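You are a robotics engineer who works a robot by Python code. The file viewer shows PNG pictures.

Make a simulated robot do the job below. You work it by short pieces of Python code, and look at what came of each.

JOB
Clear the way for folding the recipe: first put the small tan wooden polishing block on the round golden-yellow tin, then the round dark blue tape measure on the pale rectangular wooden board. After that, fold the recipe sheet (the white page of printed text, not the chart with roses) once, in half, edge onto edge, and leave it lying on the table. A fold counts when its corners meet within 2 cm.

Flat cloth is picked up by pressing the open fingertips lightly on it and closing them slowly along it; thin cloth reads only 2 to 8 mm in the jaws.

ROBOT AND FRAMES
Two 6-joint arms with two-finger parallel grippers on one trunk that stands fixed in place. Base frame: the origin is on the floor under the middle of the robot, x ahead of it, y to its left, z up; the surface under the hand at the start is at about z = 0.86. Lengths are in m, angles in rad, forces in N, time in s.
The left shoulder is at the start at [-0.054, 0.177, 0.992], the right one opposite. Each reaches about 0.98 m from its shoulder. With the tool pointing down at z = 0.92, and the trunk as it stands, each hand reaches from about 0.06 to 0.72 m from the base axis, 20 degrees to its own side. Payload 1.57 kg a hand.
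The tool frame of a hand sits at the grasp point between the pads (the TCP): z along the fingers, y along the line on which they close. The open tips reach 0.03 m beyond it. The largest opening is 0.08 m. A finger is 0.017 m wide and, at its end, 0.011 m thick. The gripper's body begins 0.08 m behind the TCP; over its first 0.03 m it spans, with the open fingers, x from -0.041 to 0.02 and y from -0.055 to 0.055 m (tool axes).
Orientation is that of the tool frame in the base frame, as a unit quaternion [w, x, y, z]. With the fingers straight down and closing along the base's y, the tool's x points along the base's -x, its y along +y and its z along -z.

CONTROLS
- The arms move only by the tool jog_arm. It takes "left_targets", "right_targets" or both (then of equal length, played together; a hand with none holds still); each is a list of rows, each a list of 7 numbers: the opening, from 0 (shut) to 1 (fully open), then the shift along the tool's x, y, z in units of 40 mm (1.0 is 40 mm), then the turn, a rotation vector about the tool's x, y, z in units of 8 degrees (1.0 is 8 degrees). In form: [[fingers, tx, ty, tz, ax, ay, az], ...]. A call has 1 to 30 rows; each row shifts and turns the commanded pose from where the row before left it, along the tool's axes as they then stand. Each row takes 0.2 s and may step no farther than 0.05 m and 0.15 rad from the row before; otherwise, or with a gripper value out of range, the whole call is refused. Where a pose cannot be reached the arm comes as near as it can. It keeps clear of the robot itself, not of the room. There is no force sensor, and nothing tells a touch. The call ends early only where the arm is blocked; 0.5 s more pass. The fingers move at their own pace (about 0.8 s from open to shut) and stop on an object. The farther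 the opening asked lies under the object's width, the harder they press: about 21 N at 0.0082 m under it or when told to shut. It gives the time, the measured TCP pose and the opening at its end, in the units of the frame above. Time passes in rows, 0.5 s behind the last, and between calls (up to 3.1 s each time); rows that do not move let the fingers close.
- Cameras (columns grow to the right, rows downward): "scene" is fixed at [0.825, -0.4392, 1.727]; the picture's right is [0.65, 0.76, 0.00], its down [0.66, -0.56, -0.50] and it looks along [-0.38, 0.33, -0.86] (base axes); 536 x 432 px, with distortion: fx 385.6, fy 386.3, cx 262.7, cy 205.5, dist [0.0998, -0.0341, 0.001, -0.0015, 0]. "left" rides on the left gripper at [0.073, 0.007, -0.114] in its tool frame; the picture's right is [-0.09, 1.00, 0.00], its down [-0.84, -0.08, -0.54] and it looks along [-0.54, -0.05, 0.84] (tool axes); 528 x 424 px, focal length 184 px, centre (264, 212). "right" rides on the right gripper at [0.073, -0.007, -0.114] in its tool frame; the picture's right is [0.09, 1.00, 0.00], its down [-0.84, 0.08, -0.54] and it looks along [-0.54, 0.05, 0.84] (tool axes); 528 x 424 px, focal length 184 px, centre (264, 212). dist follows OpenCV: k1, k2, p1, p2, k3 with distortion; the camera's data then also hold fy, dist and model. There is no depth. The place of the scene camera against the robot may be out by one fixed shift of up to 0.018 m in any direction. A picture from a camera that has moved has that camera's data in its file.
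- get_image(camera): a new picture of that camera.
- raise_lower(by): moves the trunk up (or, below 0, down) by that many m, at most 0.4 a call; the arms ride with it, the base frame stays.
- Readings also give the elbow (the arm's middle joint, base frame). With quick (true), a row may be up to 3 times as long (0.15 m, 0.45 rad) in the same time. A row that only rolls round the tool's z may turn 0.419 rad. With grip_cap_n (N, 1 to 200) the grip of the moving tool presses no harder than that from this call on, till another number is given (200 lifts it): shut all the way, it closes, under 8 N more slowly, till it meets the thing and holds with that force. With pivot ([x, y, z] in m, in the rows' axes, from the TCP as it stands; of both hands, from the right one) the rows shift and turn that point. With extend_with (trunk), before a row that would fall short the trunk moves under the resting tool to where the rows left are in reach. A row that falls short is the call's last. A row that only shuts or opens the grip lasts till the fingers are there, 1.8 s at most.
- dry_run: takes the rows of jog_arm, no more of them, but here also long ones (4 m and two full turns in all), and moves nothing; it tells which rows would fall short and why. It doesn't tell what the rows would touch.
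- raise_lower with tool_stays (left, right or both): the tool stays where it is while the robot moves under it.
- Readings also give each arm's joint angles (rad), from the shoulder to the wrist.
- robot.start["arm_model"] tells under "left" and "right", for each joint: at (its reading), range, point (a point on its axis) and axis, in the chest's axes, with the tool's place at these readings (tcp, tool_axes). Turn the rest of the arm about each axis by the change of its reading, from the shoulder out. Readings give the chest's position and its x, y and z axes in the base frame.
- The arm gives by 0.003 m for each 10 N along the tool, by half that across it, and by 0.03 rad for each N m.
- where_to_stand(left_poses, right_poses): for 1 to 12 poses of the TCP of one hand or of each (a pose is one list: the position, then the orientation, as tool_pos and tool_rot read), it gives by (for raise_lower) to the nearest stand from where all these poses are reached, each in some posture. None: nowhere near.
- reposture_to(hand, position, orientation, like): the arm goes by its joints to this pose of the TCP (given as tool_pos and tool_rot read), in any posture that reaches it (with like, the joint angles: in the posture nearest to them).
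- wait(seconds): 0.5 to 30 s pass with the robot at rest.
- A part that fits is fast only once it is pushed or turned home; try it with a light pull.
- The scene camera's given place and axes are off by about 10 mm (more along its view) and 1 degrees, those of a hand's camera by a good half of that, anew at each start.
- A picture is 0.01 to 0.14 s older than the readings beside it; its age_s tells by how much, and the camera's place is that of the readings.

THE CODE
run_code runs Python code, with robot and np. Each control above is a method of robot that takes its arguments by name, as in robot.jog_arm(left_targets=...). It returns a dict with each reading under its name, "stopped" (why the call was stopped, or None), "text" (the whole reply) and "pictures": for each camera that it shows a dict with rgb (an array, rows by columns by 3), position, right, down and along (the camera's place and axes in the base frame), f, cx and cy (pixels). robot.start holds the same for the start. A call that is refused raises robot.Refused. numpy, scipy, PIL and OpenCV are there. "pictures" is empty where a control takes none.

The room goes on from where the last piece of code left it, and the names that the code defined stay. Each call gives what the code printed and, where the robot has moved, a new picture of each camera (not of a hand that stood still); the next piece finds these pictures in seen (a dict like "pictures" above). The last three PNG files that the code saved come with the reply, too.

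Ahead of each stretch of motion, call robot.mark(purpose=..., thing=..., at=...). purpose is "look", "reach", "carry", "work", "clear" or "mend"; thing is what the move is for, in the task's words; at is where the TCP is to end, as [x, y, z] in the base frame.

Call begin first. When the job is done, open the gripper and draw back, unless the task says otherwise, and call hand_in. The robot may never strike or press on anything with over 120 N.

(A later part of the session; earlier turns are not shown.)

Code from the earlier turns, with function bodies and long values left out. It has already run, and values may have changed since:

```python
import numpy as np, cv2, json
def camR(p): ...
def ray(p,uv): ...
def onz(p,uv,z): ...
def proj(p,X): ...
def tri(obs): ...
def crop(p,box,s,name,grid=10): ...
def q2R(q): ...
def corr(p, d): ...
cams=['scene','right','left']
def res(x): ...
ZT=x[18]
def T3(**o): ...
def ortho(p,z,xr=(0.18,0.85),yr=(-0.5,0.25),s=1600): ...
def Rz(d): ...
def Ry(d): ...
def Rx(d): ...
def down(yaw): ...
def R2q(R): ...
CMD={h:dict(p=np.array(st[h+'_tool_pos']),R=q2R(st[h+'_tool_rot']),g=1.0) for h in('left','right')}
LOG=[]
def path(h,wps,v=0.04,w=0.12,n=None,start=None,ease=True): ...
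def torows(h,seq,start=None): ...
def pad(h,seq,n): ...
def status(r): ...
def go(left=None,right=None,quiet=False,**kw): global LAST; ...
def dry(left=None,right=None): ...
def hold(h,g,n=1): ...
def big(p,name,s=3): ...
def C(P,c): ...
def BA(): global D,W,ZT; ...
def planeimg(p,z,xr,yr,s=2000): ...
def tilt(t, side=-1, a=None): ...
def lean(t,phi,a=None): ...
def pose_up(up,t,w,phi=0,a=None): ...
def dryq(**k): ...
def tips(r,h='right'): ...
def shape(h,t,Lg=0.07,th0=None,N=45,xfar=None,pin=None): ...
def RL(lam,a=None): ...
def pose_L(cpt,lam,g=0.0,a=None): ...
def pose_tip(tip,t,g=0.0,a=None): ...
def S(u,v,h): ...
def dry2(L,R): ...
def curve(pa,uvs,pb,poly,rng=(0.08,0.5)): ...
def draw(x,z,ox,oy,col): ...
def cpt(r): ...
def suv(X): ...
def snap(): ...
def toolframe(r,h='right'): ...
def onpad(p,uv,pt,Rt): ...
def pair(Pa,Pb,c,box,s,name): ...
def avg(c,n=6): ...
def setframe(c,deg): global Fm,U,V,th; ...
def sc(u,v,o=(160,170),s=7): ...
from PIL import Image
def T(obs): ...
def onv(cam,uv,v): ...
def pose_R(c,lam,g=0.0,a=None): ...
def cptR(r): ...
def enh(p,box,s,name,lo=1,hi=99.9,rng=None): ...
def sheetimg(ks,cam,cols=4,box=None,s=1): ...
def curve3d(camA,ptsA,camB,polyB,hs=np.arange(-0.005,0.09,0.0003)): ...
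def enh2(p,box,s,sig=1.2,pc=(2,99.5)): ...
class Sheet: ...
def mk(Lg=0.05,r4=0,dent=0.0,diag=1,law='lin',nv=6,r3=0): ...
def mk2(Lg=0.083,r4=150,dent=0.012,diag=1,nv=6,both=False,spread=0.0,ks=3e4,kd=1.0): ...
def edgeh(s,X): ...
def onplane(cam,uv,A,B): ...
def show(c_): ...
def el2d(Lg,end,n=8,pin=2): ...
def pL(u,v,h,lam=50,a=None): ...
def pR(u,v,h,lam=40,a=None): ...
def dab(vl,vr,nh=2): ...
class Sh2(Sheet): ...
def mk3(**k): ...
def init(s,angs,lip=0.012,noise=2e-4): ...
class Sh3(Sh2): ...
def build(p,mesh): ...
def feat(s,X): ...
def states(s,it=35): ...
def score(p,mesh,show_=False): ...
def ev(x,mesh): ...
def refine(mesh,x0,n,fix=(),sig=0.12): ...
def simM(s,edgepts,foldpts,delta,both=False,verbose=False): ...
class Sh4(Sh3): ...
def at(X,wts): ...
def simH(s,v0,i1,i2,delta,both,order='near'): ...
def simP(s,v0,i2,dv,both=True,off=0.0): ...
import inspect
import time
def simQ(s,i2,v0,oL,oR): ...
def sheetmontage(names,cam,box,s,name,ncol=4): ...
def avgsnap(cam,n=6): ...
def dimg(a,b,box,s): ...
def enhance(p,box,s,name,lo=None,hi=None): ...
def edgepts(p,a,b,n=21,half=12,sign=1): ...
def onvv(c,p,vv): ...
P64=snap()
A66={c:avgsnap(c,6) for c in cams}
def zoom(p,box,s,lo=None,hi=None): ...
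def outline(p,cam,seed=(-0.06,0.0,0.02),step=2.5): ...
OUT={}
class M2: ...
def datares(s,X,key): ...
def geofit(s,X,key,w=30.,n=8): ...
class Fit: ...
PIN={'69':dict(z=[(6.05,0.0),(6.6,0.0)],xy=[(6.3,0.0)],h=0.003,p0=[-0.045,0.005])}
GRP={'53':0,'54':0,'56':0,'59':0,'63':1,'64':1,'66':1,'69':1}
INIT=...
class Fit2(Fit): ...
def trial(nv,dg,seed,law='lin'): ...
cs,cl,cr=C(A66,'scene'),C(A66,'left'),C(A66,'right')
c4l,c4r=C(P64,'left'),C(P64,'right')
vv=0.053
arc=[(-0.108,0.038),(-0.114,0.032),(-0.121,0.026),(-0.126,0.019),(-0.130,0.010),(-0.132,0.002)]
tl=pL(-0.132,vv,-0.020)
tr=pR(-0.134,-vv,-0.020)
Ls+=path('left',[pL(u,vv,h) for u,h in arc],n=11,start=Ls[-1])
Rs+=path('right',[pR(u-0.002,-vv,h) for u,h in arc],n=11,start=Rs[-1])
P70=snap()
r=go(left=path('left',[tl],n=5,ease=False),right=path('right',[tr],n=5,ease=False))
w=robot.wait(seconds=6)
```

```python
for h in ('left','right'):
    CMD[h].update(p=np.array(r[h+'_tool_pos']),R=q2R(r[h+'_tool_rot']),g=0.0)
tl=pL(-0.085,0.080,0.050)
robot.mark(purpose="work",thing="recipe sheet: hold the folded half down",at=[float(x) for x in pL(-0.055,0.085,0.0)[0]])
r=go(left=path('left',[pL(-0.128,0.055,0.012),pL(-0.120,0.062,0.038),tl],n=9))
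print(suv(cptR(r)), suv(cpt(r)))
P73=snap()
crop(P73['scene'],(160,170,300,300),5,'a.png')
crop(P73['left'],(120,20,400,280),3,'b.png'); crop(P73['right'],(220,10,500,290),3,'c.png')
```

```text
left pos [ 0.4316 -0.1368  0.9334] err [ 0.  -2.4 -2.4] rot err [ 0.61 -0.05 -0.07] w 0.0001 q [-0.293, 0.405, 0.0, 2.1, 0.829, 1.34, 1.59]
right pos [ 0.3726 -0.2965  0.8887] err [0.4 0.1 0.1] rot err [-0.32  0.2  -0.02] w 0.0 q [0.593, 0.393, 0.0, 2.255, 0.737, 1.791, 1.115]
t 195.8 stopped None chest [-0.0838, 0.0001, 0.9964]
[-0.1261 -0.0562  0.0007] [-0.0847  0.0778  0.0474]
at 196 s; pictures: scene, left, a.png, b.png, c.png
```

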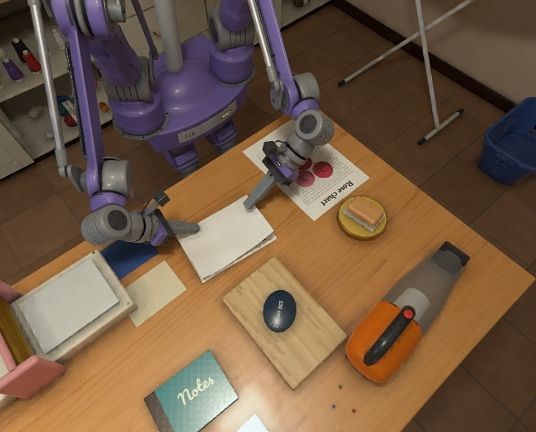

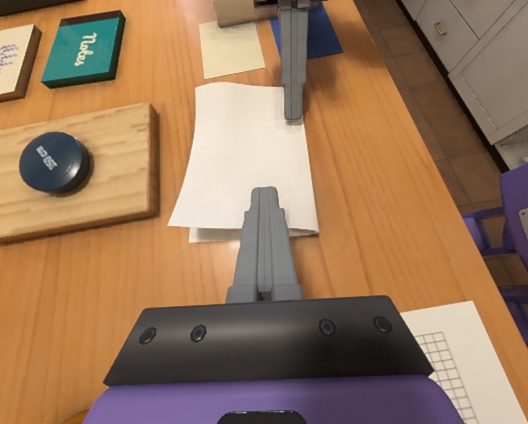

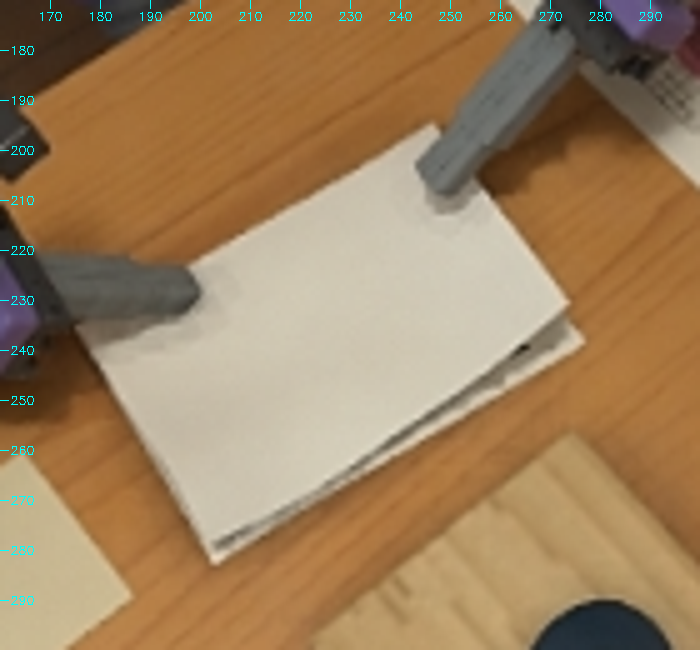

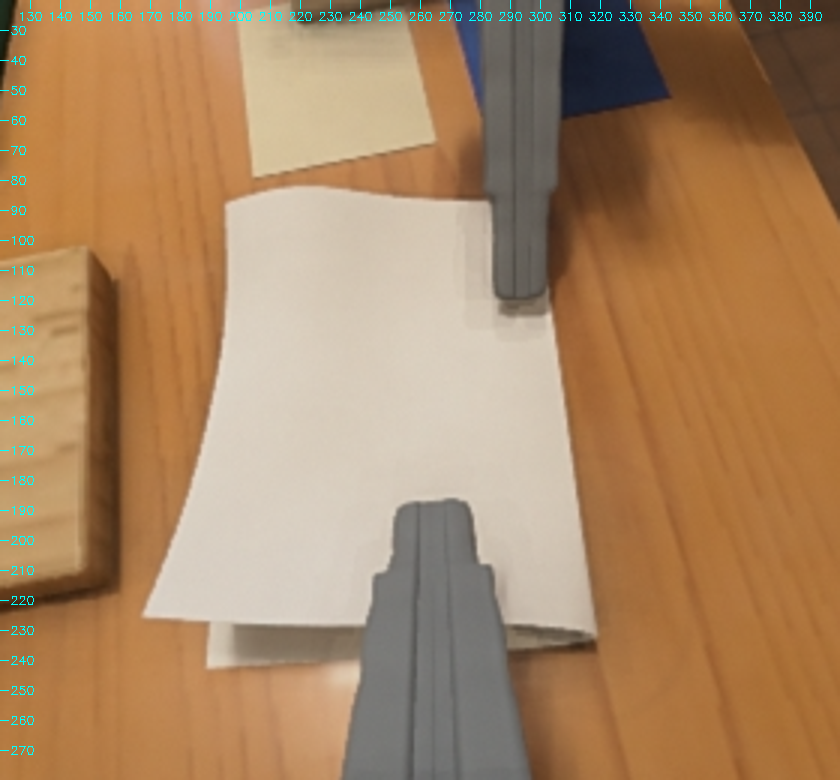

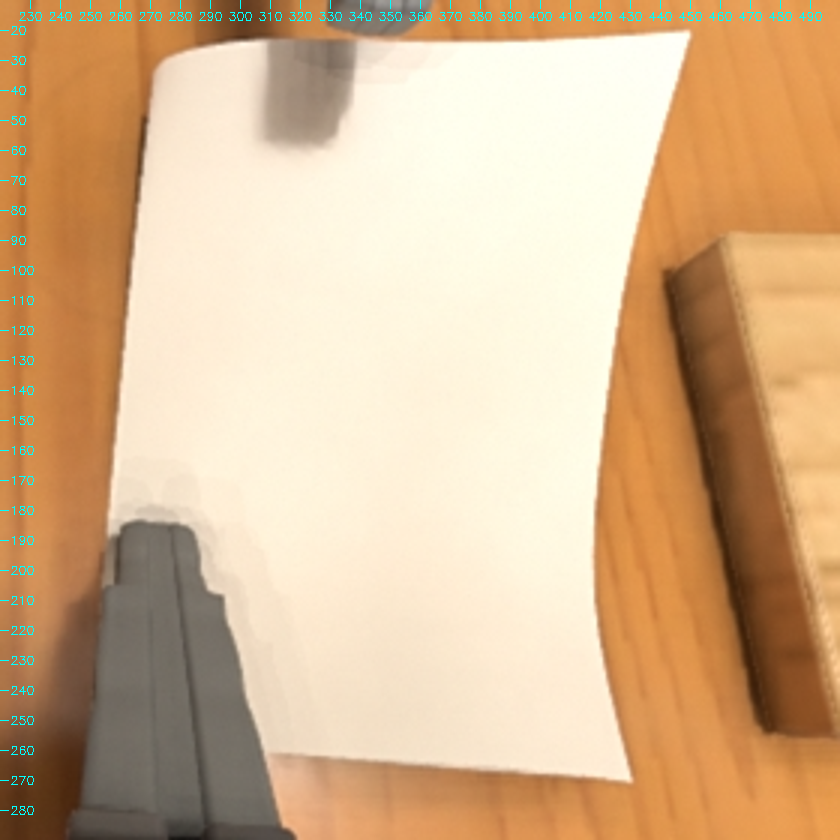

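```python
cs,cl,cr=C(P73,'scene'),C(P73,'left'),C(P73,'right')
bL=tri([(cs,(276.8,238.3)),(cl,(189,242.5))])[0]; bL2=onz(cl,(189,242.5),ZT+0.001); bR=onz(cs,(202.8,283),ZT+0.001); bR0=onz(cs,(202.3,280.7),ZT+0.001)
print(suv(bL),suv(bL2),suv(bR),suv(bR0),suv(onz(cs,(276.8,238.3),ZT+0.001)))
print('fold L',T([(cs,(246.5,194.5)),(cl,(319,232.5)),(cr,(271.5,31))]))
tl=pL(-0.054,0.083,-0.003)
r=go(left=path('left',[pL(-0.058,0.083,0.036),pL(-0.054,0.083,0.016),pL(-0.054,0.083,0.005),tl],n=9))
tr=pR(-0.056,-0.087,-0.003)
robot.mark(purpose="work",thing="recipe sheet: hold the folded half down",at=[float(x) for x in tr[0]])
r=go(right=path('right',[pR(-0.125,-0.058,0.018),pR(-0.106,-0.070,0.038),pR(-0.072,-0.085,0.034),pR(-0.057,-0.087,0.016),pR(-0.056,-0.087,0.005),tr],n=12))
print(suv(cptR(r)), suv(cpt(r)))
P74=snap()
crop(P74['scene'],(160,170,300,300),5,'a.png')
crop(P74['left'],(120,0,400,260),3,'b.png'); crop(P74['right'],(150,0,430,260),3,'c.png')
```

```text
[ 0.0076  0.1024 -0.0007] [0.0072 0.1031 0.0007] [ 0.0057 -0.1081  0.0007] [ 0.0001 -0.1064  0.0007] [0.0079 0.1014 0.0007]
fold L (array([-0.1355,  0.1045,  0.0166]), ([array([ 0.3, -0.2]), array([-0.2, -0.6]), array([-0.2,  0.5])],))
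left pos [ 0.4612 -0.1338  0.888 ] err [-1.5  0.9  5.2] rot err [ 0.17 -0.1  -0.03] w 0.0001 q [-0.271, 0.564, 0.0, 2.171, 0.843, 1.356, 1.573]
right pos [ 0.3723 -0.2964  0.8887] err [0.1 0.2 0.1] rot err [-0.33  0.05 -0.08] w 0.0 q [0.592, 0.394, 0.0, 2.257, 0.737, 1.789, 1.115]
t 197.8 stopped None chest [-0.0845, 0.0004, 0.9967]
left pos [ 0.4612 -0.1336  0.8879] err [-1.5  1.1  5.1] rot err [-0.01 -0.05  0.04] w 0.0001 q [-0.269, 0.565, 0.0, 2.173, 0.846, 1.356, 1.571]
right pos [ 0.4378 -0.3331  0.8896] err [-1.6  0.5  4.2] rot err [-0.16 -0.18 -0.27] w 0.0 q [0.571, 0.545, 0.0, 2.107, 0.702, 1.765, 1.129]
t 200.8 stopped None chest [-0.0861, 0.0003, 0.9963]
[-0.0575 -0.0867  0.0011] [-0.0556  0.0839  0.0021]
at 201 s; pictures: scene, right, left, a.png, b.png, c.png
```

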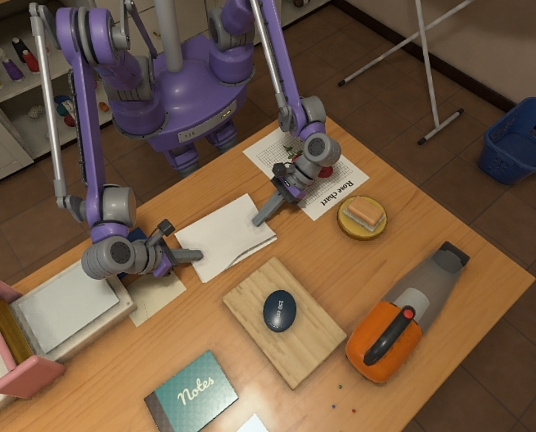

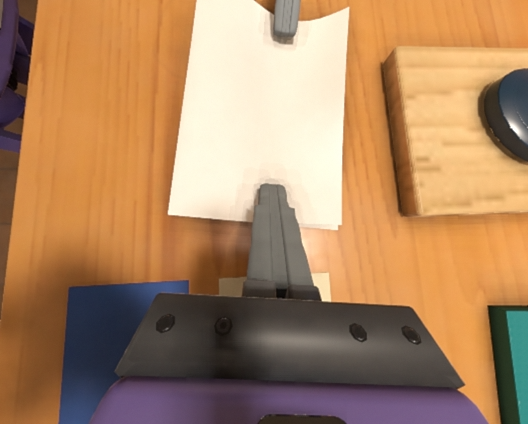

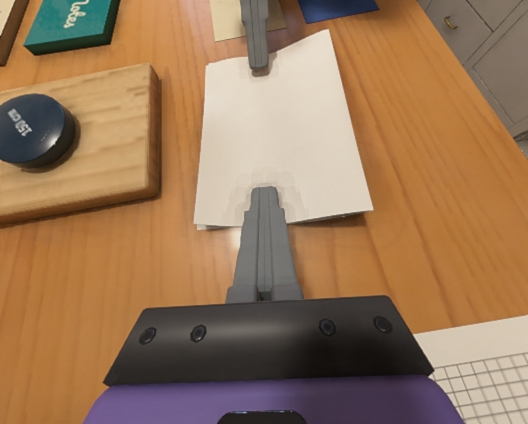

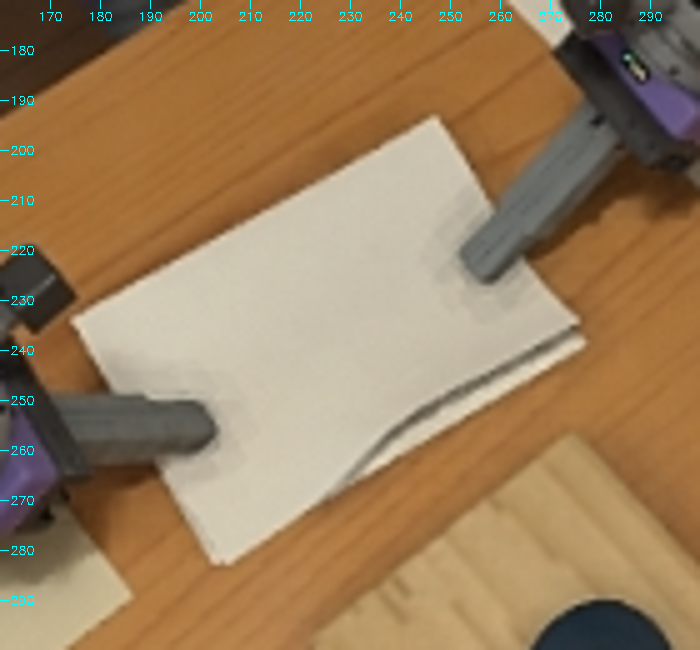

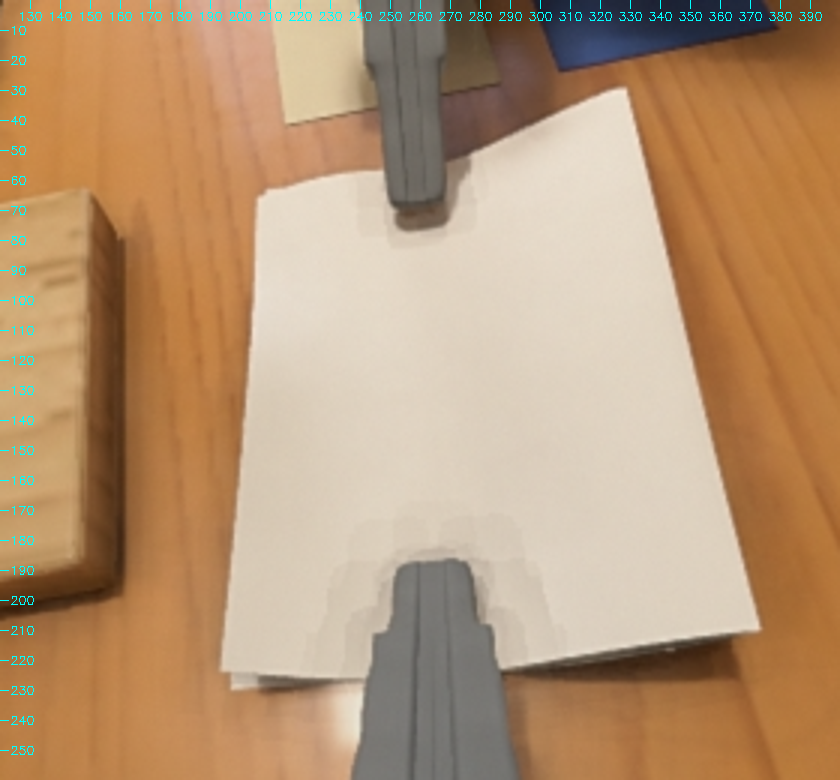

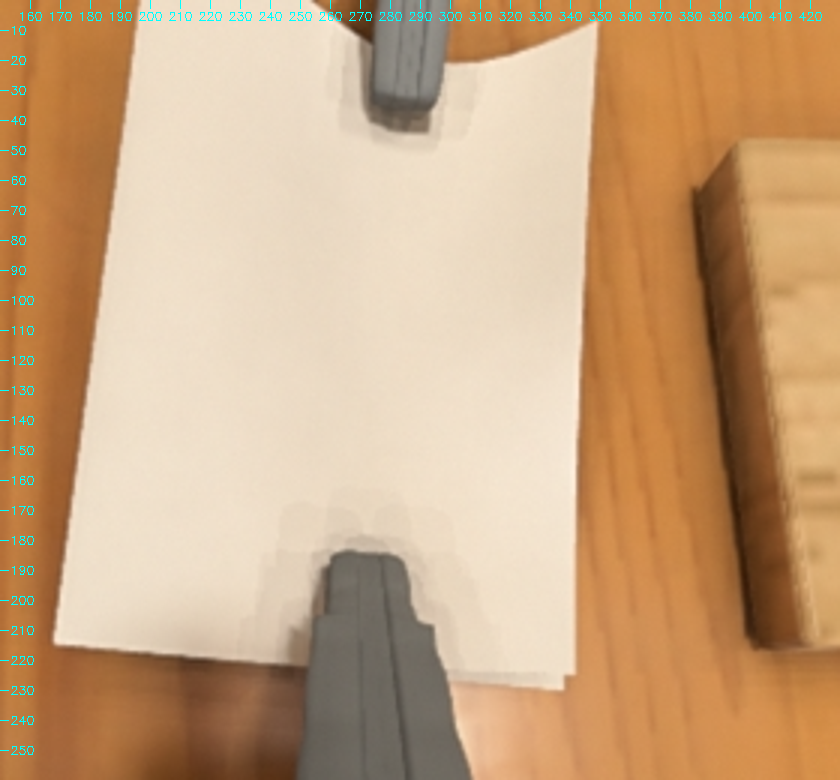

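```python
cs,cl,cr=C(P74,'scene'),C(P74,'left'),C(P74,'right')
bR=tri([(cs,(202.8,283)),(cl,(208.5,63)),(cr,(337.7,229.7))])[0]; fR=tri([(cs,(205.3,283)),(cl,(205.5,66)),(cr,(341.5,224.7))])[0]
bL=tri([(cs,(277.2,238.3)),(cl,(197,229.7))])[0]; fL=tri([(cs,(276,234.5)),(cl,(193.5,223.3)),(cr,(349.5,7.5))])[0]
for n_,x in (('bR',bR),('fR',fR),('bL',bL),('fL',fL)): print(n_,np.round(suv(x)*1e3,1),np.round(x,4))
print('fold R',T([(cs,(174.3,233.5)),(cl,(328.5,29.5)),(cr,(168,214.7))])); print('fold L',T([(cs,(247.3,193)),(cl,(373.3,209.7))]))
es=np.array([(272,236.5),(264,240.5),(256,244.5),(248,248.5),(240,253),(233,259.5),(226,267),(216,275.5)])
print(np.round(curve3d(cs,es,cr,[(349.5,7.5),(347,60),(344,115),(342.5,170),(341.5,224.7)])*[1e3,1e3,1e3,1],1))
print(np.round(curve3d(cs,es,cl,[(193.5,223.3),(198.5,170),(202.5,120),(205.5,66)])*[1e3,1e3,1e3,1],1))
print(np.round(cpt(r),4),np.round(cptR(r),4))
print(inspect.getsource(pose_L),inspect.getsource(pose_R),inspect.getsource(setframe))
```

```text
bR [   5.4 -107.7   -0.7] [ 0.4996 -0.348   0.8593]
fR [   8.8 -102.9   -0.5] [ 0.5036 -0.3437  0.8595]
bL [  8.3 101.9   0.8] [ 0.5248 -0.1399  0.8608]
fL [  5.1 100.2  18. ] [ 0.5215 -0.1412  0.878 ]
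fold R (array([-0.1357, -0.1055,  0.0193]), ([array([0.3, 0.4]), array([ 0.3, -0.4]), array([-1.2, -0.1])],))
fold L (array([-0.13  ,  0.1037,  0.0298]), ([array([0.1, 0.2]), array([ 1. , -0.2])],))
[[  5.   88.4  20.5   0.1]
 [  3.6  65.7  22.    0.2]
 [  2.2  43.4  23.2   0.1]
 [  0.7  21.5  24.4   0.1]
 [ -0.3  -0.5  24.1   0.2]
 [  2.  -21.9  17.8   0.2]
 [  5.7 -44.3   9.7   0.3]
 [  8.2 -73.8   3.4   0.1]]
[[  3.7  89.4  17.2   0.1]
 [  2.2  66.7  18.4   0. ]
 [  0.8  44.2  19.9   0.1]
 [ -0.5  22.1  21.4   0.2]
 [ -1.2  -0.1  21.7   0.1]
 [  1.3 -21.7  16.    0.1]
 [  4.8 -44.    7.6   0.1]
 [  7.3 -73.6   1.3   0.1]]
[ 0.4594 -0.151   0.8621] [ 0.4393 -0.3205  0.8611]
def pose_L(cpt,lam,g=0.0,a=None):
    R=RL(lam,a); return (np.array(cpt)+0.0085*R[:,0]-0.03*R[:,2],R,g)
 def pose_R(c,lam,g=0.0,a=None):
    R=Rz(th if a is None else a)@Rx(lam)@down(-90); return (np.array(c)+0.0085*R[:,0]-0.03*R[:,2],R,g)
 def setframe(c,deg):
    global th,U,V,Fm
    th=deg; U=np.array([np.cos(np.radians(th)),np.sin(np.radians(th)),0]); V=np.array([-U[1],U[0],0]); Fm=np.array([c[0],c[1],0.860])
at 201 s; pictures: none, as the robot has not moved
```

```python
A74={c:avgsnap(c,5) for c in cams}
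for k,P in {'70':P70,'73':P73,'74':A74}.items():
    OUT[k]=[(C(P,c),outline(P[c],C(P,c))) for c in ('scene','left','right')]
PIN.update({'70':dict(z=[(4.2,0.056),(4.7,0.056),(4.2,-0.053),(4.7,-0.053)],xy=[],h=0.003,p0=[]),
 '73':dict(z=[(4.2,-0.053),(4.7,-0.053)],xy=[],h=0.003,p0=[]),
 '74':dict(z=[(6.0,0.085),(6.55,0.085),(6.0,-0.087),(6.5,-0.087)],xy=[(6.3,0.085),(6.25,-0.087)],h=0.003,p0=[-0.056,0.084,-0.0575,-0.087])})
GRP.update({'70':1,'73':1,'74':1})
INIT.update({'70':[0,0,0,178,-10,-5,0],'73':[0,0,8,165,-2,0,0],'74':[0,10,25,160,-5,-15,-15]})
LOW={'66':(0.0013,-0.107,0.003),'63':(0.0,-0.106,0.002),'69':(0.0013,-0.107,0.003),'64':(0.0,-0.1055,0.002),'56':(0.0004,-0.1055,0.002),'53':(0.0005,-0.105,0.002),'54':(0.0,-0.1055,0.002),'59':(0.0004,-0.1055,0.002),'70':(0.002,-0.1065,0.005),'73':(0.0055,-0.1078,0.008),'74':(0.0055,-0.1077,0.008)}
class Fit3(Fit2):
    def __init__(F,nv,dg,keys,r3sig=0.15,rows=5):
        Fit.__init__(F,nv,dg,keys,rows=rows); s=F.s
        F.ne=len(F.ei); F.eA=np.where((s.row[s.E].max(1)==8)&(np.abs(s.col[s.E]-nv/2).max(1)<=1))[0]
        F.p0=np.r_[F.p0,np.zeros(len(F.eA))]; F.sg=np.r_[F.sg,np.full(len(F.eA),0.006)]
        F.Ac=s.sel([([(s.I(8-i,j),1),(s.I(i,j),-1)],2) for i in(5,6) for j in range(nv+1)]); F.A={}
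        F.sg[2]=r3sig; F.p0[3]=np.log(2e5); F.p0[4]=0.3; F.sg[4]=0.4
        for k in keys: o=F.off[k]; F.p0[o:o+3]=LOW[k]; F.sg[o:o+3]=[0.0004,0.0006,0.001]
        F.p=F.p0.copy()
    def setup(F,p,k):
        Fit2.setup(F,p,k); F.s.sd=1.0; F.s.law=max(abs(p[4]),1e-3)
K3=['66','63','69','64','56','53','54','59','70','73','74']
def trial3(nv,dg,seed,r3sig):
    rng=np.random.default_rng(seed); F=Fit3(nv,dg,K3,r3sig)
    s=F.s; m=nv//2; k=[n for n,e in enumerate(F.eA) if tuple(s.E[e])==(s.I(7,m),s.I(8,m))][0]; F.p[F.oe+F.ne+k]=-0.008
    F.p[F.oe:F.oe+F.ne]=-rng.exponential(0.0006,F.ne)*(s.row[s.E[F.ei]].min(1)>=6); F.p[1]=rng.uniform(0.2,1.2); F.p[0]+=F.p[1]*0.3; F.p[2]=min(r3sig,0.4)
    F.regeo(); F.run(12)
    for _ in range(2):
        c0,p0_,X0_=F.c,F.p.copy(),dict(F.X); F.regeo(); F.run(12)
        if F.c>c0: F.c,F.p,F.X=c0,p0_,X0_; break
    return F
F3=[]; t0=time.time()
for nv,dg,sg3 in [(6,0,0.03),(6,0,0.5),(6,2,0.03),(6,2,0.5),(4,0,0.03),(4,0,0.5),(4,2,0.03),(4,2,0.5),(6,3,0.5)]:
    F=trial3(nv,dg,1,sg3); F.show(); F3.append(F); q=F.p.copy(); q[F.oe:]=0; a_=F.s.rep(F.X['66']); b_=F.s.rep(F.free(q)); print('     now',a_['dR'],a_['dL'],'undented',b_['ang'][1:4],b_['dR'],b_['dL'],'t',round(time.time()-t0))
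    if time.time()-t0>330: break
```

```text
nv6 dg0 0.9358832333978411 cost 1544 c=0.074 r4=49 r3=12 ks=8106556 sd=2.51 61-71:-3.2 62-72:-2.0 63-73:-1.8 64-65:-1.6 73-83:-1.5 75-76:-1.5 84-85:-1.4 | A: 82-83:-4.6 74-84:-3.2 73-83:-3.1 73-84:-1.2 83-84:-1.0
     rms {'66': 2.2, '63': 2.3, '69': 1.6, '64': 0.8, '56': 4.8, '53': 0.6, '54': 1.2, '59': 1.4, '70': 1.6, '73': 1.9, '74': 0.9}
     now [25, 25, 0] [1, 20, 4] undented [53, 107, 14] [31, 23, 2] [0, 22, 2] t 39
nv6 dg0 2.3485166615360837 cost 859 c=0.089 r4=76 r3=46 ks=2045113 sd=11.45 73-83:-3.3 62-72:-2.1 74-84:-1.8 54-64:-1.7 84-85:-1.5 75-85:-1.5 72-82:-1.3 | A: 73-83:-6.7 74-84:-3.5 72-83:-1.4 73-84:-0.9
     rms {'66': 1.0, '63': 1.0, '69': 1.4, '64': 0.6, '56': 0.9, '53': 1.2, '54': 0.9, '59': 2.1, '70': 1.7, '73': 2.0, '74': 1.1}
     now [23, 13, 0] [12, 9, 5] undented [66, 109, 11] [26, 9, 0] [13, 9, 1] t 80
nv6 dg2 0.04788356249501157 cost 1831 c=0.069 r4=35 r3=0 ks=128495 sd=1.36 61-71:-2.0 56-66:-1.9 73-83:-1.7 55-64:-1.5 70-71:-1.5 64-73:-1.5 75-84:-1.2 | A: 73-83:-4.4 83-84:-4.2 73-84:-2.7 73-82:-1.9 82-83:-1.8 72-82:-0.7
     rms {'66': 4.9, '63': 4.7, '69': 1.5, '64': 0.9, '56': 4.7, '53': 1.2, '54': 1.0, '59': 1.4, '70': 1.8, '73': 1.4, '74': 1.0}
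     now [-293, 16, 13] [-286, 10, 33] undented [-6, 10, -7] [-296, 10, 0] [-296, 10, 0] t 104
nv6 dg2 1.4674305469745925 cost 890 c=0.083 r4=50 r3=35 ks=148918 sd=4.34 56-66:-3.3 75-84:-2.7 53-63:-2.5 64-73:-2.1 70-71:-2.1 74-84:-2.0 55-65:-1.8 | A: 73-83:-2.0 73-84:-0.5
     rms {'66': 1.1, '63': 1.4, '69': 1.3, '64': 0.8, '56': 1.5, '53': 0.7, '54': 0.7, '59': 1.4, '70': 1.2, '73': 2.1, '74': 0.9}
     now [21, 10, 0] [17, 3, 9] undented [72, 98, 20] [20, 0, 0] [20, 0, 0] t 144
nv4 dg0 1.664786010343335 cost 1444 c=0.085 r4=64 r3=29 ks=45913318 sd=5.28 72-82:-2.5 83-84:-2.2 53-64:-1.8 52-62:-1.8 71-82:-1.7 61-72:-1.2 60-71:-1.2 | A: 72-82:-6.5 71-81:-2.6 71-82:-1.2 73-83:-0.8
     rms {'66': 1.8, '63': 1.8, '69': 1.6, '64': 0.9, '56': 1.5, '53': 1.1, '54': 0.6, '59': 1.6, '70': 1.3, '73': 1.5, '74': 0.9}
     now [25, 18, 0] [4, 14, 5] undented [53, 102, 17] [28, 20, 0] [2, 19, 2] t 178
nv4 dg0 1.6001722637944988 cost 1088 c=0.075 r4=91 r3=50 ks=1533483 sd=4.09 83-84:-4.0 53-63:-2.4 64-74:-2.3 62-72:-2.2 62-63:-1.8 72-82:-1.7 52-63:-1.6 | A: 72-82:-2.4 73-83:-2.2 81-82:-2.2
     rms {'66': 1.2, '63': 1.3, '69': 1.8, '64': 1.2, '56': 1.4, '53': 0.9, '54': 1.2, '59': 1.3, '70': 2.8, '73': 1.6, '74': 1.3}
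     now [23, 13, 0] [12, 7, 11] undented [67, 116, 1] [27, 9, 0] [14, 9, 0] t 196
nv4 dg2 0.8476880718522524 cost 1939 c=0.065 r4=3 r3=0 ks=1146484 sd=2.13 62-72:-2.2 64-73:-2.1 53-63:-1.5 71-82:-1.5 73-83:-1.2 82-83:-1.0 71-81:-0.9 | A: 72-82:-3.2 73-82:-2.2 71-82:-1.6 82-83:-1.1 81-82:-0.7
     rms {'66': 4.8, '63': 4.6, '69': 2.0, '64': 0.9, '56': 4.8, '53': 0.8, '54': 1.6, '59': 1.3, '70': 1.4, '73': 1.3, '74': 0.9}
     now [-296, 12, 0] [-295, 8, 0] undented [0, 3, -3] [-297, 9, 0] [-297, 9, 0] t 224
nv4 dg2 1.4677064596770546 cost 1150 c=0.071 r4=87 r3=62 ks=33755793 sd=4.34 54-64:-3.0 64-73:-2.4 53-63:-1.8 73-83:-1.0 52-62:-0.9 62-72:-0.8 71-82:-0.8 | A: 72-82:-9.4 73-82:-5.8 71-82:-2.5
     rms {'66': 2.6, '63': 2.1, '69': 1.8, '64': 1.0, '56': 1.3, '53': 1.2, '54': 0.9, '59': 1.3, '70': 2.1, '73': 1.5, '74': 1.7}
     now [24, 7, 0] [18, 3, 5] undented [82, 111, 4] [28, 0, 0] [28, 0, 0] t 270
nv6 dg3 1.4392551810514262 cost 1212 c=0.091 r4=89 r3=61 ks=1189849 sd=4.26 56-66:-4.7 56-65:-3.2 55-65:-2.8 74-84:-2.6 63-72:-1.8 63-73:-1.6 80-81:-1.6 | A: 73-83:-7.9 74-83:-6.6 74-84:-3.7 72-83:-1.6 82-83:-1.3
     rms {'66': 1.8, '63': 1.7, '69': 1.4, '64': 0.7, '56': 1.4, '53': 0.9, '54': 1.1, '59': 1.3, '70': 3.1, '73': 2.1, '74': 1.2}
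     now [20, 8, 0] [13, 6, 2] undented [77, 108, 8] [24, 0, 0] [24, 0, 0] t 304
at 201 s; pictures: none, as the robot has not moved
```

```python
print(len(LOG))
def yawlean(R):
    z=R[:,2]; return np.degrees(np.arccos(-z[2]))
for i,r_ in enumerate(LOG):
    t=float(r_['clock'])
    if 88<t<122 or t>147:
        out=[]
        for h,fn in (('left',cpt),('right',cptR)):
            R=q2R(r_[h+'_tool_rot']); c=fn(r_); y=R[:,1]*np.sign(R[0,1])
            out.append(f"{h[0]} c={np.round(c*1e3).astype(int).tolist()} lean={yawlean(R):.2f} yaw={np.degrees(np.arctan2(y[1],y[0])):.2f} pitch={np.degrees(np.arcsin(y[2])):.2f}")
        if min(cpt(r_)[2],cptR(r_)[2])<0.864 and t<166: print(i,round(t,1),' | '.join(out))
```

```text
75
37 89.8 l c=[414, -207, 860] lean=50.56 yaw=-6.63 pitch=-0.18 | r c=[527, -246, 894] lean=30.00 yaw=-1.98 pitch=-30.00
38 92.9 l c=[414, -207, 860] lean=50.75 yaw=-6.56 pitch=-0.21 | r c=[531, -258, 931] lean=14.71 yaw=-4.08 pitch=-14.71
39 95.9 l c=[414, -207, 860] lean=50.92 yaw=-6.42 pitch=-0.09 | r c=[406, -251, 861] lean=40.30 yaw=-10.40 pitch=0.07
40 98.3 l c=[414, -209, 860] lean=51.29 yaw=-6.63 pitch=-0.14 | r c=[396, -313, 860] lean=40.72 yaw=-10.35 pitch=0.14
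41 99.7 l c=[395, -205, 861] lean=50.74 yaw=-6.49 pitch=-0.06 | r c=[377, -309, 861] lean=40.22 yaw=-10.55 pitch=0.28
42 102.0 l c=[406, -130, 861] lean=50.97 yaw=-6.78 pitch=-0.27 | r c=[377, -308, 861] lean=40.67 yaw=-10.46 pitch=0.19
43 104.2 l c=[414, -125, 904] lean=50.11 yaw=-6.68 pitch=0.08 | r c=[378, -308, 861] lean=40.45 yaw=-10.40 pitch=0.06
45 109.0 l c=[515, -173, 862] lean=50.04 yaw=-6.71 pitch=0.00 | r c=[496, -298, 864] lean=39.85 yaw=-10.52 pitch=-0.02
46 110.5 l c=[486, -173, 863] lean=50.04 yaw=-6.71 pitch=0.00 | r c=[469, -298, 862] lean=39.85 yaw=-10.52 pitch=-0.02
47 113.5 l c=[469, -170, 864] lean=50.04 yaw=-6.71 pitch=0.00 | r c=[370, -245, 861] lean=40.12 yaw=-10.47 pitch=0.06
48 115.6 l c=[469, -171, 861] lean=50.58 yaw=-6.57 pitch=0.14 | r c=[380, -260, 917] lean=39.86 yaw=-10.37 pitch=0.04
49 120.1 l c=[504, -146, 862] lean=50.04 yaw=-6.50 pitch=0.08 | r c=[487, -329, 862] lean=40.12 yaw=-10.47 pitch=0.06
59 148.3 l c=[468, -223, 860] lean=51.42 yaw=-6.13 pitch=0.16 | r c=[516, -236, 890] lean=39.84 yaw=-6.14 pitch=0.28
60 150.1 l c=[468, -223, 860] lean=51.34 yaw=-6.09 pitch=0.23 | r c=[518, -233, 860] lean=40.36 yaw=-6.19 pitch=0.40
61 151.8 l c=[468, -222, 860] lean=51.19 yaw=-6.03 pitch=0.37 | r c=[525, -234, 861] lean=40.49 yaw=-5.78 pitch=-0.49
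62 153.1 l c=[467, -223, 862] lean=51.19 yaw=-6.03 pitch=0.37 | r c=[532, -234, 860] lean=40.42 yaw=-5.60 pitch=-0.51
64 162.3 l c=[534, -156, 861] lean=50.98 yaw=-5.95 pitch=0.14 | r c=[521, -313, 861] lean=40.44 yaw=-6.22 pitch=0.47
65 164.4 l c=[534, -154, 860] lean=51.59 yaw=-5.98 pitch=0.28 | r c=[518, -320, 860] lean=41.48 yaw=-6.09 pitch=0.29
at 201 s; pictures: none, as the robot has not moved
```

```python
from scipy.optimize import minimize
def mu_needed(s,X,fv,fpos):
    """min friction coefficient so the table can balance forces fv (along -u) applied at v=fpos"""
    N=s.kc*np.maximum(s.fl-X[:,2],0); m=(N>1e-4)&(s.row<4); P=X[m,:2]; n=N[m]; Fx=fv.sum(); Mz=(fv*fpos).sum(); best=0
    for cv in np.r_[np.linspace(-0.3,0.3,61),-5,5]:
        for cu in np.linspace(-0.11,0,12):
            d=np.linalg.norm(P-[cu,cv],axis=1); best=max(best,abs(Mz-Fx*cv)/(n*d).sum())
    return best
BEST=[F3[1],F3[3],F3[5],F3[8]]
for F in BEST:
    s=F.s; F.show(); X=F.X['66']; sh=lambda X:{k:v for k,v in s.rep(X).items() if k!='he'}
    print('  now',sh(X))
    h5=(s.row[s.H[:,0]]==5)&(s.row[s.H[:,1]]==5)
    for nm_,r3,r5 in (('r5=30',None,0.52),('r5=r4',None,F.p[1]),('r3-25',F.p[2]-0.44,0)):
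        F.setup(F.p,'66'); s.lin=s.lin[:1]; s.r[h5]=r5
        if r3 is not None: s.r[s.h3]=r3
        Y=s.solve(X,it=200); print('  ',nm_,sh(Y),'top',round(Y[:,2].max()*1e3))
    for vs in ([-0.10],[-0.10,0.06],[-0.05]):
        Y=X
        for dlt in (0.016,0.012,0.008):
            F.setup(F.p,'66'); s.lin=[(s.lin[0][0],np.array([0,-0.105,0]),3e3,False)]
            A=s.sel([(s.pt(8,v),0) for v in vs]); s.lin.append((A,np.full(len(vs),dlt)-0.004*(np.array(vs)>-0.09),3e3,True))
            Y=s.solve(Y,it=200); f=3e3*np.maximum(A@Y.ravel()-s.lin[1][1],0); o=s.rep(Y)
            print('   stop',vs,dlt,'F',np.round(f,2),'mu',round(mu_needed(s,Y,f,np.array(vs)),2),o['dR'],round(np.linalg.norm(o['dR'])),o['dL'],round(np.linalg.norm(o['dL'])))
```

```text
nv6 dg0 2.43760027248085 cost 859 c=0.089 r4=76 r3=46 ks=2045113 sd=11.45 73-83:-3.3 62-72:-2.1 74-84:-1.8 54-64:-1.7 84-85:-1.5 75-85:-1.5 72-82:-1.3 | A: 73-83:-6.7 74-84:-3.5 72-83:-1.4 73-84:-0.9
     rms {'66': 1.0, '63': 1.0, '69': 1.4, '64': 0.6, '56': 0.9, '53': 1.2, '54': 0.9, '59': 2.1, '70': 1.7, '73': 2.0, '74': 1.1}
  now {'ang': [0, 66, 108, 14, 1, -8], 'dR': [23, 13, 0], 'dL': [12, 9, 5], 'hf': [39, 33]}
   r5=30 {'ang': [0, 57, 97, 39, 2, -6], 'dR': [11, 12, 0], 'dL': [5, 6, 13], 'hf': [35, 30]} top 48
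   r5=r4 {'ang': [0, 44, 82, 76, 2, -7], 'dR': [-17, 8, 0], 'dL': [-16, 2, 12], 'hf': [27, 26]} top 57
   r3-25 {'ang': [-4, 8, 162, 13, 1, -8], 'dR': [-2, 5, 9], 'dL': [-2, 0, 11], 'hf': [4, 7]} top 16
   stop [-0.1] 0.016 F [0.09] mu 0.21 [16, 10, 0] 19 [11, 5, 6] 13
   stop [-0.1] 0.012 F [0.17] mu 0.41 [12, 7, 0] 14 [10, 3, 5] 12
   stop [-0.1] 0.008 F [0.28] mu 0.75 [8, 5, 0] 9 [10, 0, 5] 11
   stop [-0.1, 0.06] 0.016 F [0.09 0.  ] mu 0.21 [16, 10, 0] 19 [11, 5, 6] 13
   stop [-0.1, 0.06] 0.012 F [0.17 0.  ] mu 0.41 [12, 7, 0] 14 [10, 3, 5] 12
   stop [-0.1, 0.06] 0.008 F [0.22 0.16] mu 0.63 [8, 7, 0] 11 [6, 2, 3] 7
   stop [-0.05] 0.016 F [0.13] mu 0.22 [15, 10, 0] 18 [10, 5, 5] 12
   stop [-0.05] 0.012 F [0.25] mu 0.43 [11, 7, 0] 13 [8, 3, 5] 10
   stop [-0.05] 0.008 F [0.37] mu 0.69 [6, 5, 2] 8 [7, 0, 5] 9
nv6 dg2 1.4674305469745925 cost 890 c=0.083 r4=50 r3=35 ks=148918 sd=4.34 56-66:-3.3 75-84:-2.7 53-63:-2.5 64-73:-2.1 70-71:-2.1 74-84:-2.0 55-65:-1.8 | A: 73-83:-2.0 73-84:-0.5
     rms {'66': 1.1, '63': 1.4, '69': 1.3, '64': 0.8, '56': 1.5, '53': 0.7, '54': 0.7, '59': 1.4, '70': 1.2, '73': 2.1, '74': 0.9}
  now {'ang': [2, 69, 99, 26, -2, -5], 'dR': [21, 10, 0], 'dL': [17, 3, 9], 'hf': [40, 37]}
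   r5=30 {'ang': [0, 60, 93, 50, -2, -5], 'dR': [7, 9, 0], 'dL': [5, 2, 9], 'hf': [34, 33]} top 51
   r5=r4 {'ang': [0, 53, 86, 68, -2, -5], 'dR': [-5, 9, 0], 'dL': [-7, 2, 7], 'hf': [31, 30]} top 56
   r3-25 {'ang': [0, 15, 149, 22, -2, -5], 'dR': [1, 9, 0], 'dL': [-4, 2, 4], 'hf': [13, 9]} top 23
   stop [-0.1] 0.016 F [0.04] mu 0.08 [16, 8, 0] 18 [15, 1, 13] 20
   stop [-0.1] 0.012 F [0.1] mu 0.23 [12, 6, 0] 13 [15, -2, 15] 21
   stop [-0.1] 0.008 F [0.2] mu 0.44 [8, 3, 0] 9 [15, -5, 17] 23
   stop [-0.1, 0.06] 0.016 F [0.03 0.01] mu 0.07 [16, 8, 0] 18 [15, 1, 12] 19
   stop [-0.1, 0.06] 0.012 F [0.09 0.06] mu 0.2 [12, 8, 0] 14 [11, 1, 11] 16
   stop [-0.1, 0.06] 0.008 F [0.17 0.13] mu 0.4 [8, 7, 0] 11 [7, 0, 8] 11
   stop [-0.05] 0.016 F [0.11] mu 0.16 [13, 7, 0] 15 [13, 0, 13] 18
   stop [-0.05] 0.012 F [0.23] mu 0.35 [9, 6, 0] 11 [10, -1, 13] 16
   stop [-0.05] 0.008 F [0.39] mu 0.62 [4, 4, 0] 6 [8, -3, 12] 15
nv4 dg0 1.4074196617851376 cost 1088 c=0.075 r4=91 r3=50 ks=1533483 sd=4.09 83-84:-4.0 53-63:-2.4 64-74:-2.3 62-72:-2.2 62-63:-1.8 72-82:-1.7 52-63:-1.6 | A: 72-82:-2.4 73-83:-2.2 81-82:-2.2
     rms {'66': 1.2, '63': 1.3, '69': 1.8, '64': 1.2, '56': 1.4, '53': 0.9, '54': 1.2, '59': 1.3, '70': 2.8, '73': 1.6, '74': 1.3}
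  now {'ang': [0, 64, 114, 1, 8, -19], 'dR': [23, 13, 0], 'dL': [12, 7, 11], 'hf': [38, 32]}
   r5=30 {'ang': [0, 63, 113, 6, 8, -21], 'dR': [22, 12, 0], 'dL': [10, 7, 10], 'hf': [38, 32]} top 38
   r5=r4 {'ang': [0, 62, 112, 10, 6, -22], 'dR': [21, 13, 0], 'dL': [9, 8, 11], 'hf': [38, 32]} top 39
   r3-25 {'ang': [0, 41, 128, 2, 8, -20], 'dR': [13, 13, 0], 'dL': [1, 7, 13], 'hf': [35, 21]} top 35
   stop [-0.1] 0.016 F [0.17] mu 0.44 [16, 9, 0] 18 [11, 3, 12] 17
   stop [-0.1] 0.012 F [0.31] mu 0.86 [12, 6, 0] 13 [11, 0, 13] 17
   stop [-0.1] 0.008 F [0.49] mu 1.71 [8, 3, 0] 9 [11, -3, 14] 18
   stop [-0.1, 0.06] 0.016 F [0.17 0.  ] mu 0.44 [16, 9, 0] 18 [11, 3, 12] 17
   stop [-0.1, 0.06] 0.012 F [0.3  0.03] mu 0.84 [12, 7, 0] 14 [10, 0, 13] 16
   stop [-0.1, 0.06] 0.008 F [0.46 0.21] mu 1.47 [8, 7, 0] 11 [6, 1, 14] 15
   stop [-0.05] 0.016 F [0.27] mu 0.5 [15, 10, 0] 18 [9, 3, 13] 16
   stop [-0.05] 0.012 F [0.48] mu 0.94 [11, 8, 0] 14 [7, 1, 14] 16
   stop [-0.05] 0.008 F [0.81] mu 1.78 [7, 6, 0] 9 [6, -1, 16] 17
nv6 dg3 1.4487449772453895 cost 1212 c=0.091 r4=89 r3=61 ks=1189849 sd=4.26 56-66:-4.7 56-65:-3.2 55-65:-2.8 74-84:-2.6 63-72:-1.8 63-73:-1.6 80-81:-1.6 | A: 73-83:-7.9 74-83:-6.6 74-84:-3.7 72-83:-1.6 82-83:-1.3
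     rms {'66': 1.8, '63': 1.7, '69': 1.4, '64': 0.7, '56': 1.4, '53': 0.9, '54': 1.1, '59': 1.3, '70': 3.1, '73': 2.1, '74': 1.2}
  now {'ang': [0, 71, 103, 16, 8, -12], 'dR': [20, 8, 0], 'dL': [13, 6, 2], 'hf': [37, 36]}
   r5=30 {'ang': [0, 66, 98, 33, 7, -12], 'dR': [13, 8, 0], 'dL': [7, 5, 2], 'hf': [35, 35]} top 47
   r5=r4 {'ang': [-3, 49, 82, 80, 5, -14], 'dR': [-16, 8, 0], 'dL': [-22, 6, 2], 'hf': [28, 28]} top 58
   r3-25 {'ang': [0, 52, 117, 18, 11, -11], 'dR': [9, 8, 0], 'dL': [3, 5, 2], 'hf': [31, 30]} top 39
   stop [-0.1] 0.016 F [0.12] mu 0.32 [16, 5, 0] 17 [14, 3, 2] 14
   stop [-0.1] 0.012 F [0.26] mu 0.72 [12, 2, 0] 12 [15, -1, 2] 15
   stop [-0.1] 0.008 F [0.38] mu 1.17 [8, -1, 0] 8 [16, -4, 1] 17
   stop [-0.1, 0.06] 0.016 F [0.12 0.07] mu 0.31 [16, 6, 0] 17 [12, 4, 2] 13
   stop [-0.1, 0.06] 0.012 F [0.24 0.26] mu 0.69 [12, 6, 0] 13 [9, 4, 2] 10
   stop [-0.1, 0.06] 0.008 F [0.33 0.41] mu 1.04 [8, 6, 0] 10 [5, 4, 2] 7
   stop [-0.05] 0.016 F [0.37] mu 0.68 [12, 4, 0] 13 [12, 1, 2] 12
   stop [-0.05] 0.012 F [0.59] mu 1.16 [7, 1, 0] 7 [12, -1, 2] 12
   stop [-0.05] 0.008 F [0.75] mu 1.63 [2, -1, 0] 2 [11, -4, 2] 12
at 201 s; pictures: none, as the robot has not moved
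```

```python
piv=np.array([0.4996,-0.348,0.0]); dth=6.15; sh_=np.array([0.0554,0.012,0.0])
def rigid(h,piv,dth,sh_,n):
    p0,R0=CMD[h]['p'].copy(),CMD[h]['R'].copy(); wt=np.ones(n); wt[0]=wt[-1]=0.35; wt[1]=wt[-2]=0.75; fs=np.cumsum(wt)/wt.sum()
    return [(piv+f*sh_+Rz(f*dth)@(p0-piv),Rz(f*dth)@R0,0.0) for f in fs]
Ls=rigid('left',piv,dth,sh_,12); Rs=rigid('right',piv,dth,sh_,12)
dry2(Ls,Rs)
robot.mark(purpose="carry",thing="recipe sheet: slide the folded sheet up to the board's side",at=[float(x) for x in Rs[-1][0]])
r=go(left=Ls,right=Rs)
print(np.round(cpt(r),4),np.round(cptR(r),4))
P75=snap()
crop(P75['scene'],(170,180,310,310),5,'a.png')
crop(P75['left'],(120,0,400,260),3,'b.png'); crop(P75['right'],(150,0,430,260),3,'c.png')
```

```text
left pos [ 0.4932 -0.1297  0.8865] err [-2.3 -1.9  3.7] rot err [-0.05 -0.09 -0.63] w 0.0001 q [-0.25, 0.593, 0.0, 2.147, 0.848, 1.3, 1.62]
right pos [ 0.4893 -0.3288  0.889 ] err [-4.3 -0.7  3.6] rot err [ 0.1   0.26 -0.04] w 0.0 q [0.504, 0.686, 0.0, 1.976, 0.681, 1.794, 1.094]
t 203.5 stopped None chest [-0.0861, -0.0, 0.9975]
[ 0.4931 -0.1472  0.8607] [ 0.4892 -0.316   0.8606]
at 204 s; pictures: scene, right, left, a.png, b.png, c.png
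```

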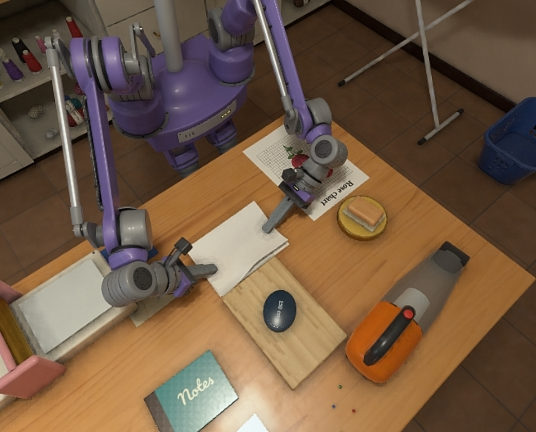

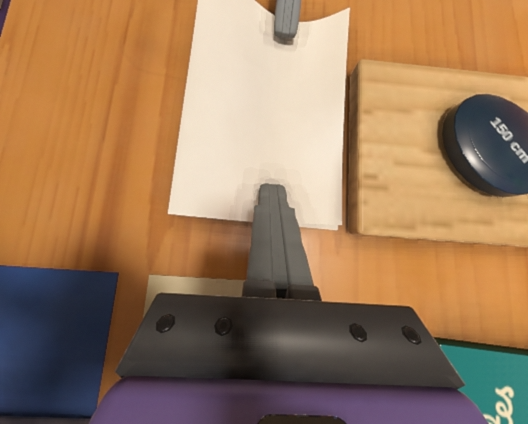

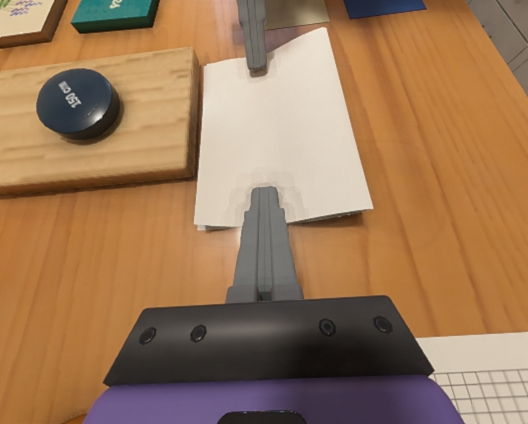

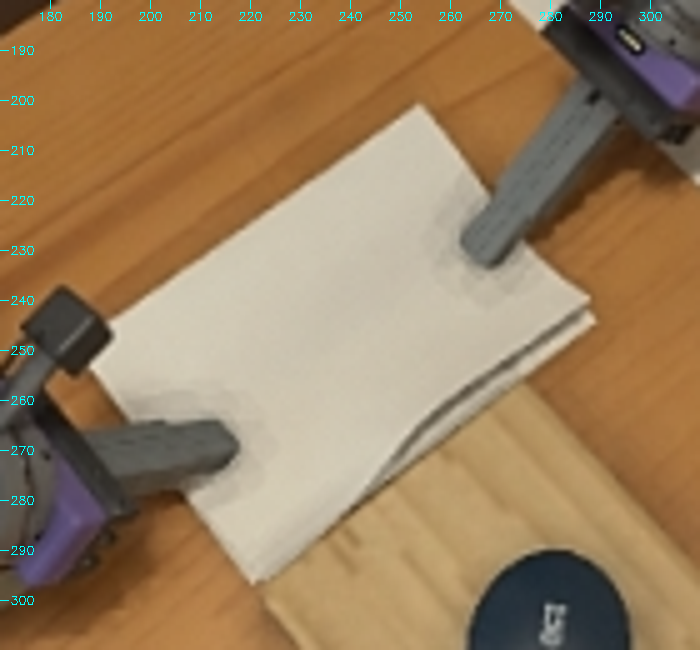

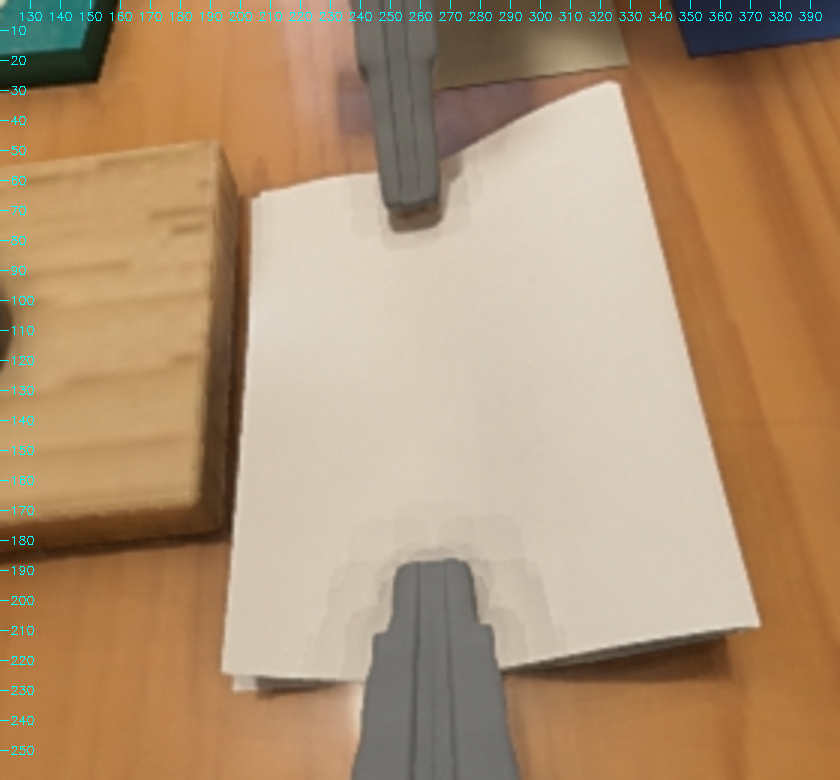

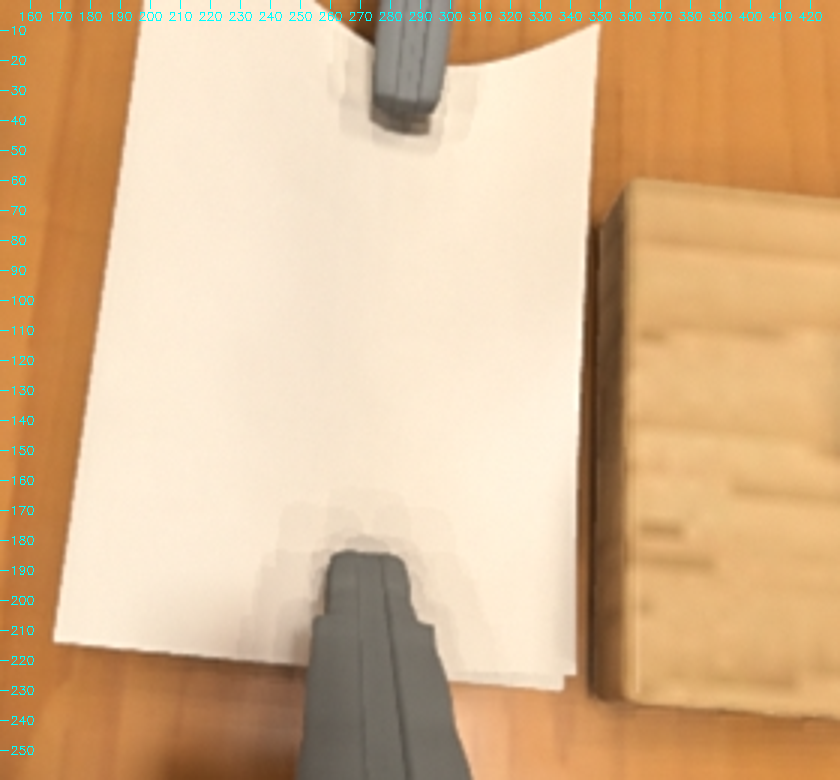

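```python
setframe((0.5552,-0.2320),-0.9)
def up(h,dz,dxy=(0,0)): return (CMD[h]['p']+np.array([dxy[0],dxy[1],dz]),CMD[h]['R'],0.0)
tl,tr=up('left',0.015,(-0.001,0)),up('right',0.015,(-0.002,0))
robot.mark(purpose="clear",thing="recipe sheet: ease the fingertips off the fold",at=[float(x) for x in tr[0]])
r=go(left=path('left',[tl],n=11,ease=False),right=path('right',[tr],n=11,ease=False))
print(suv(cpt(r)),suv(cptR(r)))
P76=snap()
crop(P76['scene'],(170,180,310,310),5,'a.png')
crop(P76['left'],(120,0,400,260),3,'b.png'); crop(P76['right'],(150,0,430,260),3,'c.png')
```

```text
left pos [ 0.4947 -0.1275  0.8964] err [ 0.2  0.3 -1.4] rot err [ 0.6  -0.24 -0.38] w 0.0001 q [-0.253, 0.567, 0.0, 2.117, 0.834, 1.292, 1.625]
right pos [ 0.4886 -0.3265  0.9003] err [-3.   1.6 -0.1] rot err [-0.41 -0.05 -0.15] w 0.0 q [0.503, 0.651, 0.0, 1.958, 0.675, 1.784, 1.093]
t 206.8 stopped None chest [-0.0836, 0.0001, 0.9963]
[-0.0619  0.0863  0.0104] [-0.0653 -0.083   0.0118]
at 207 s; pictures: scene, right, left, a.png, b.png, c.png
```

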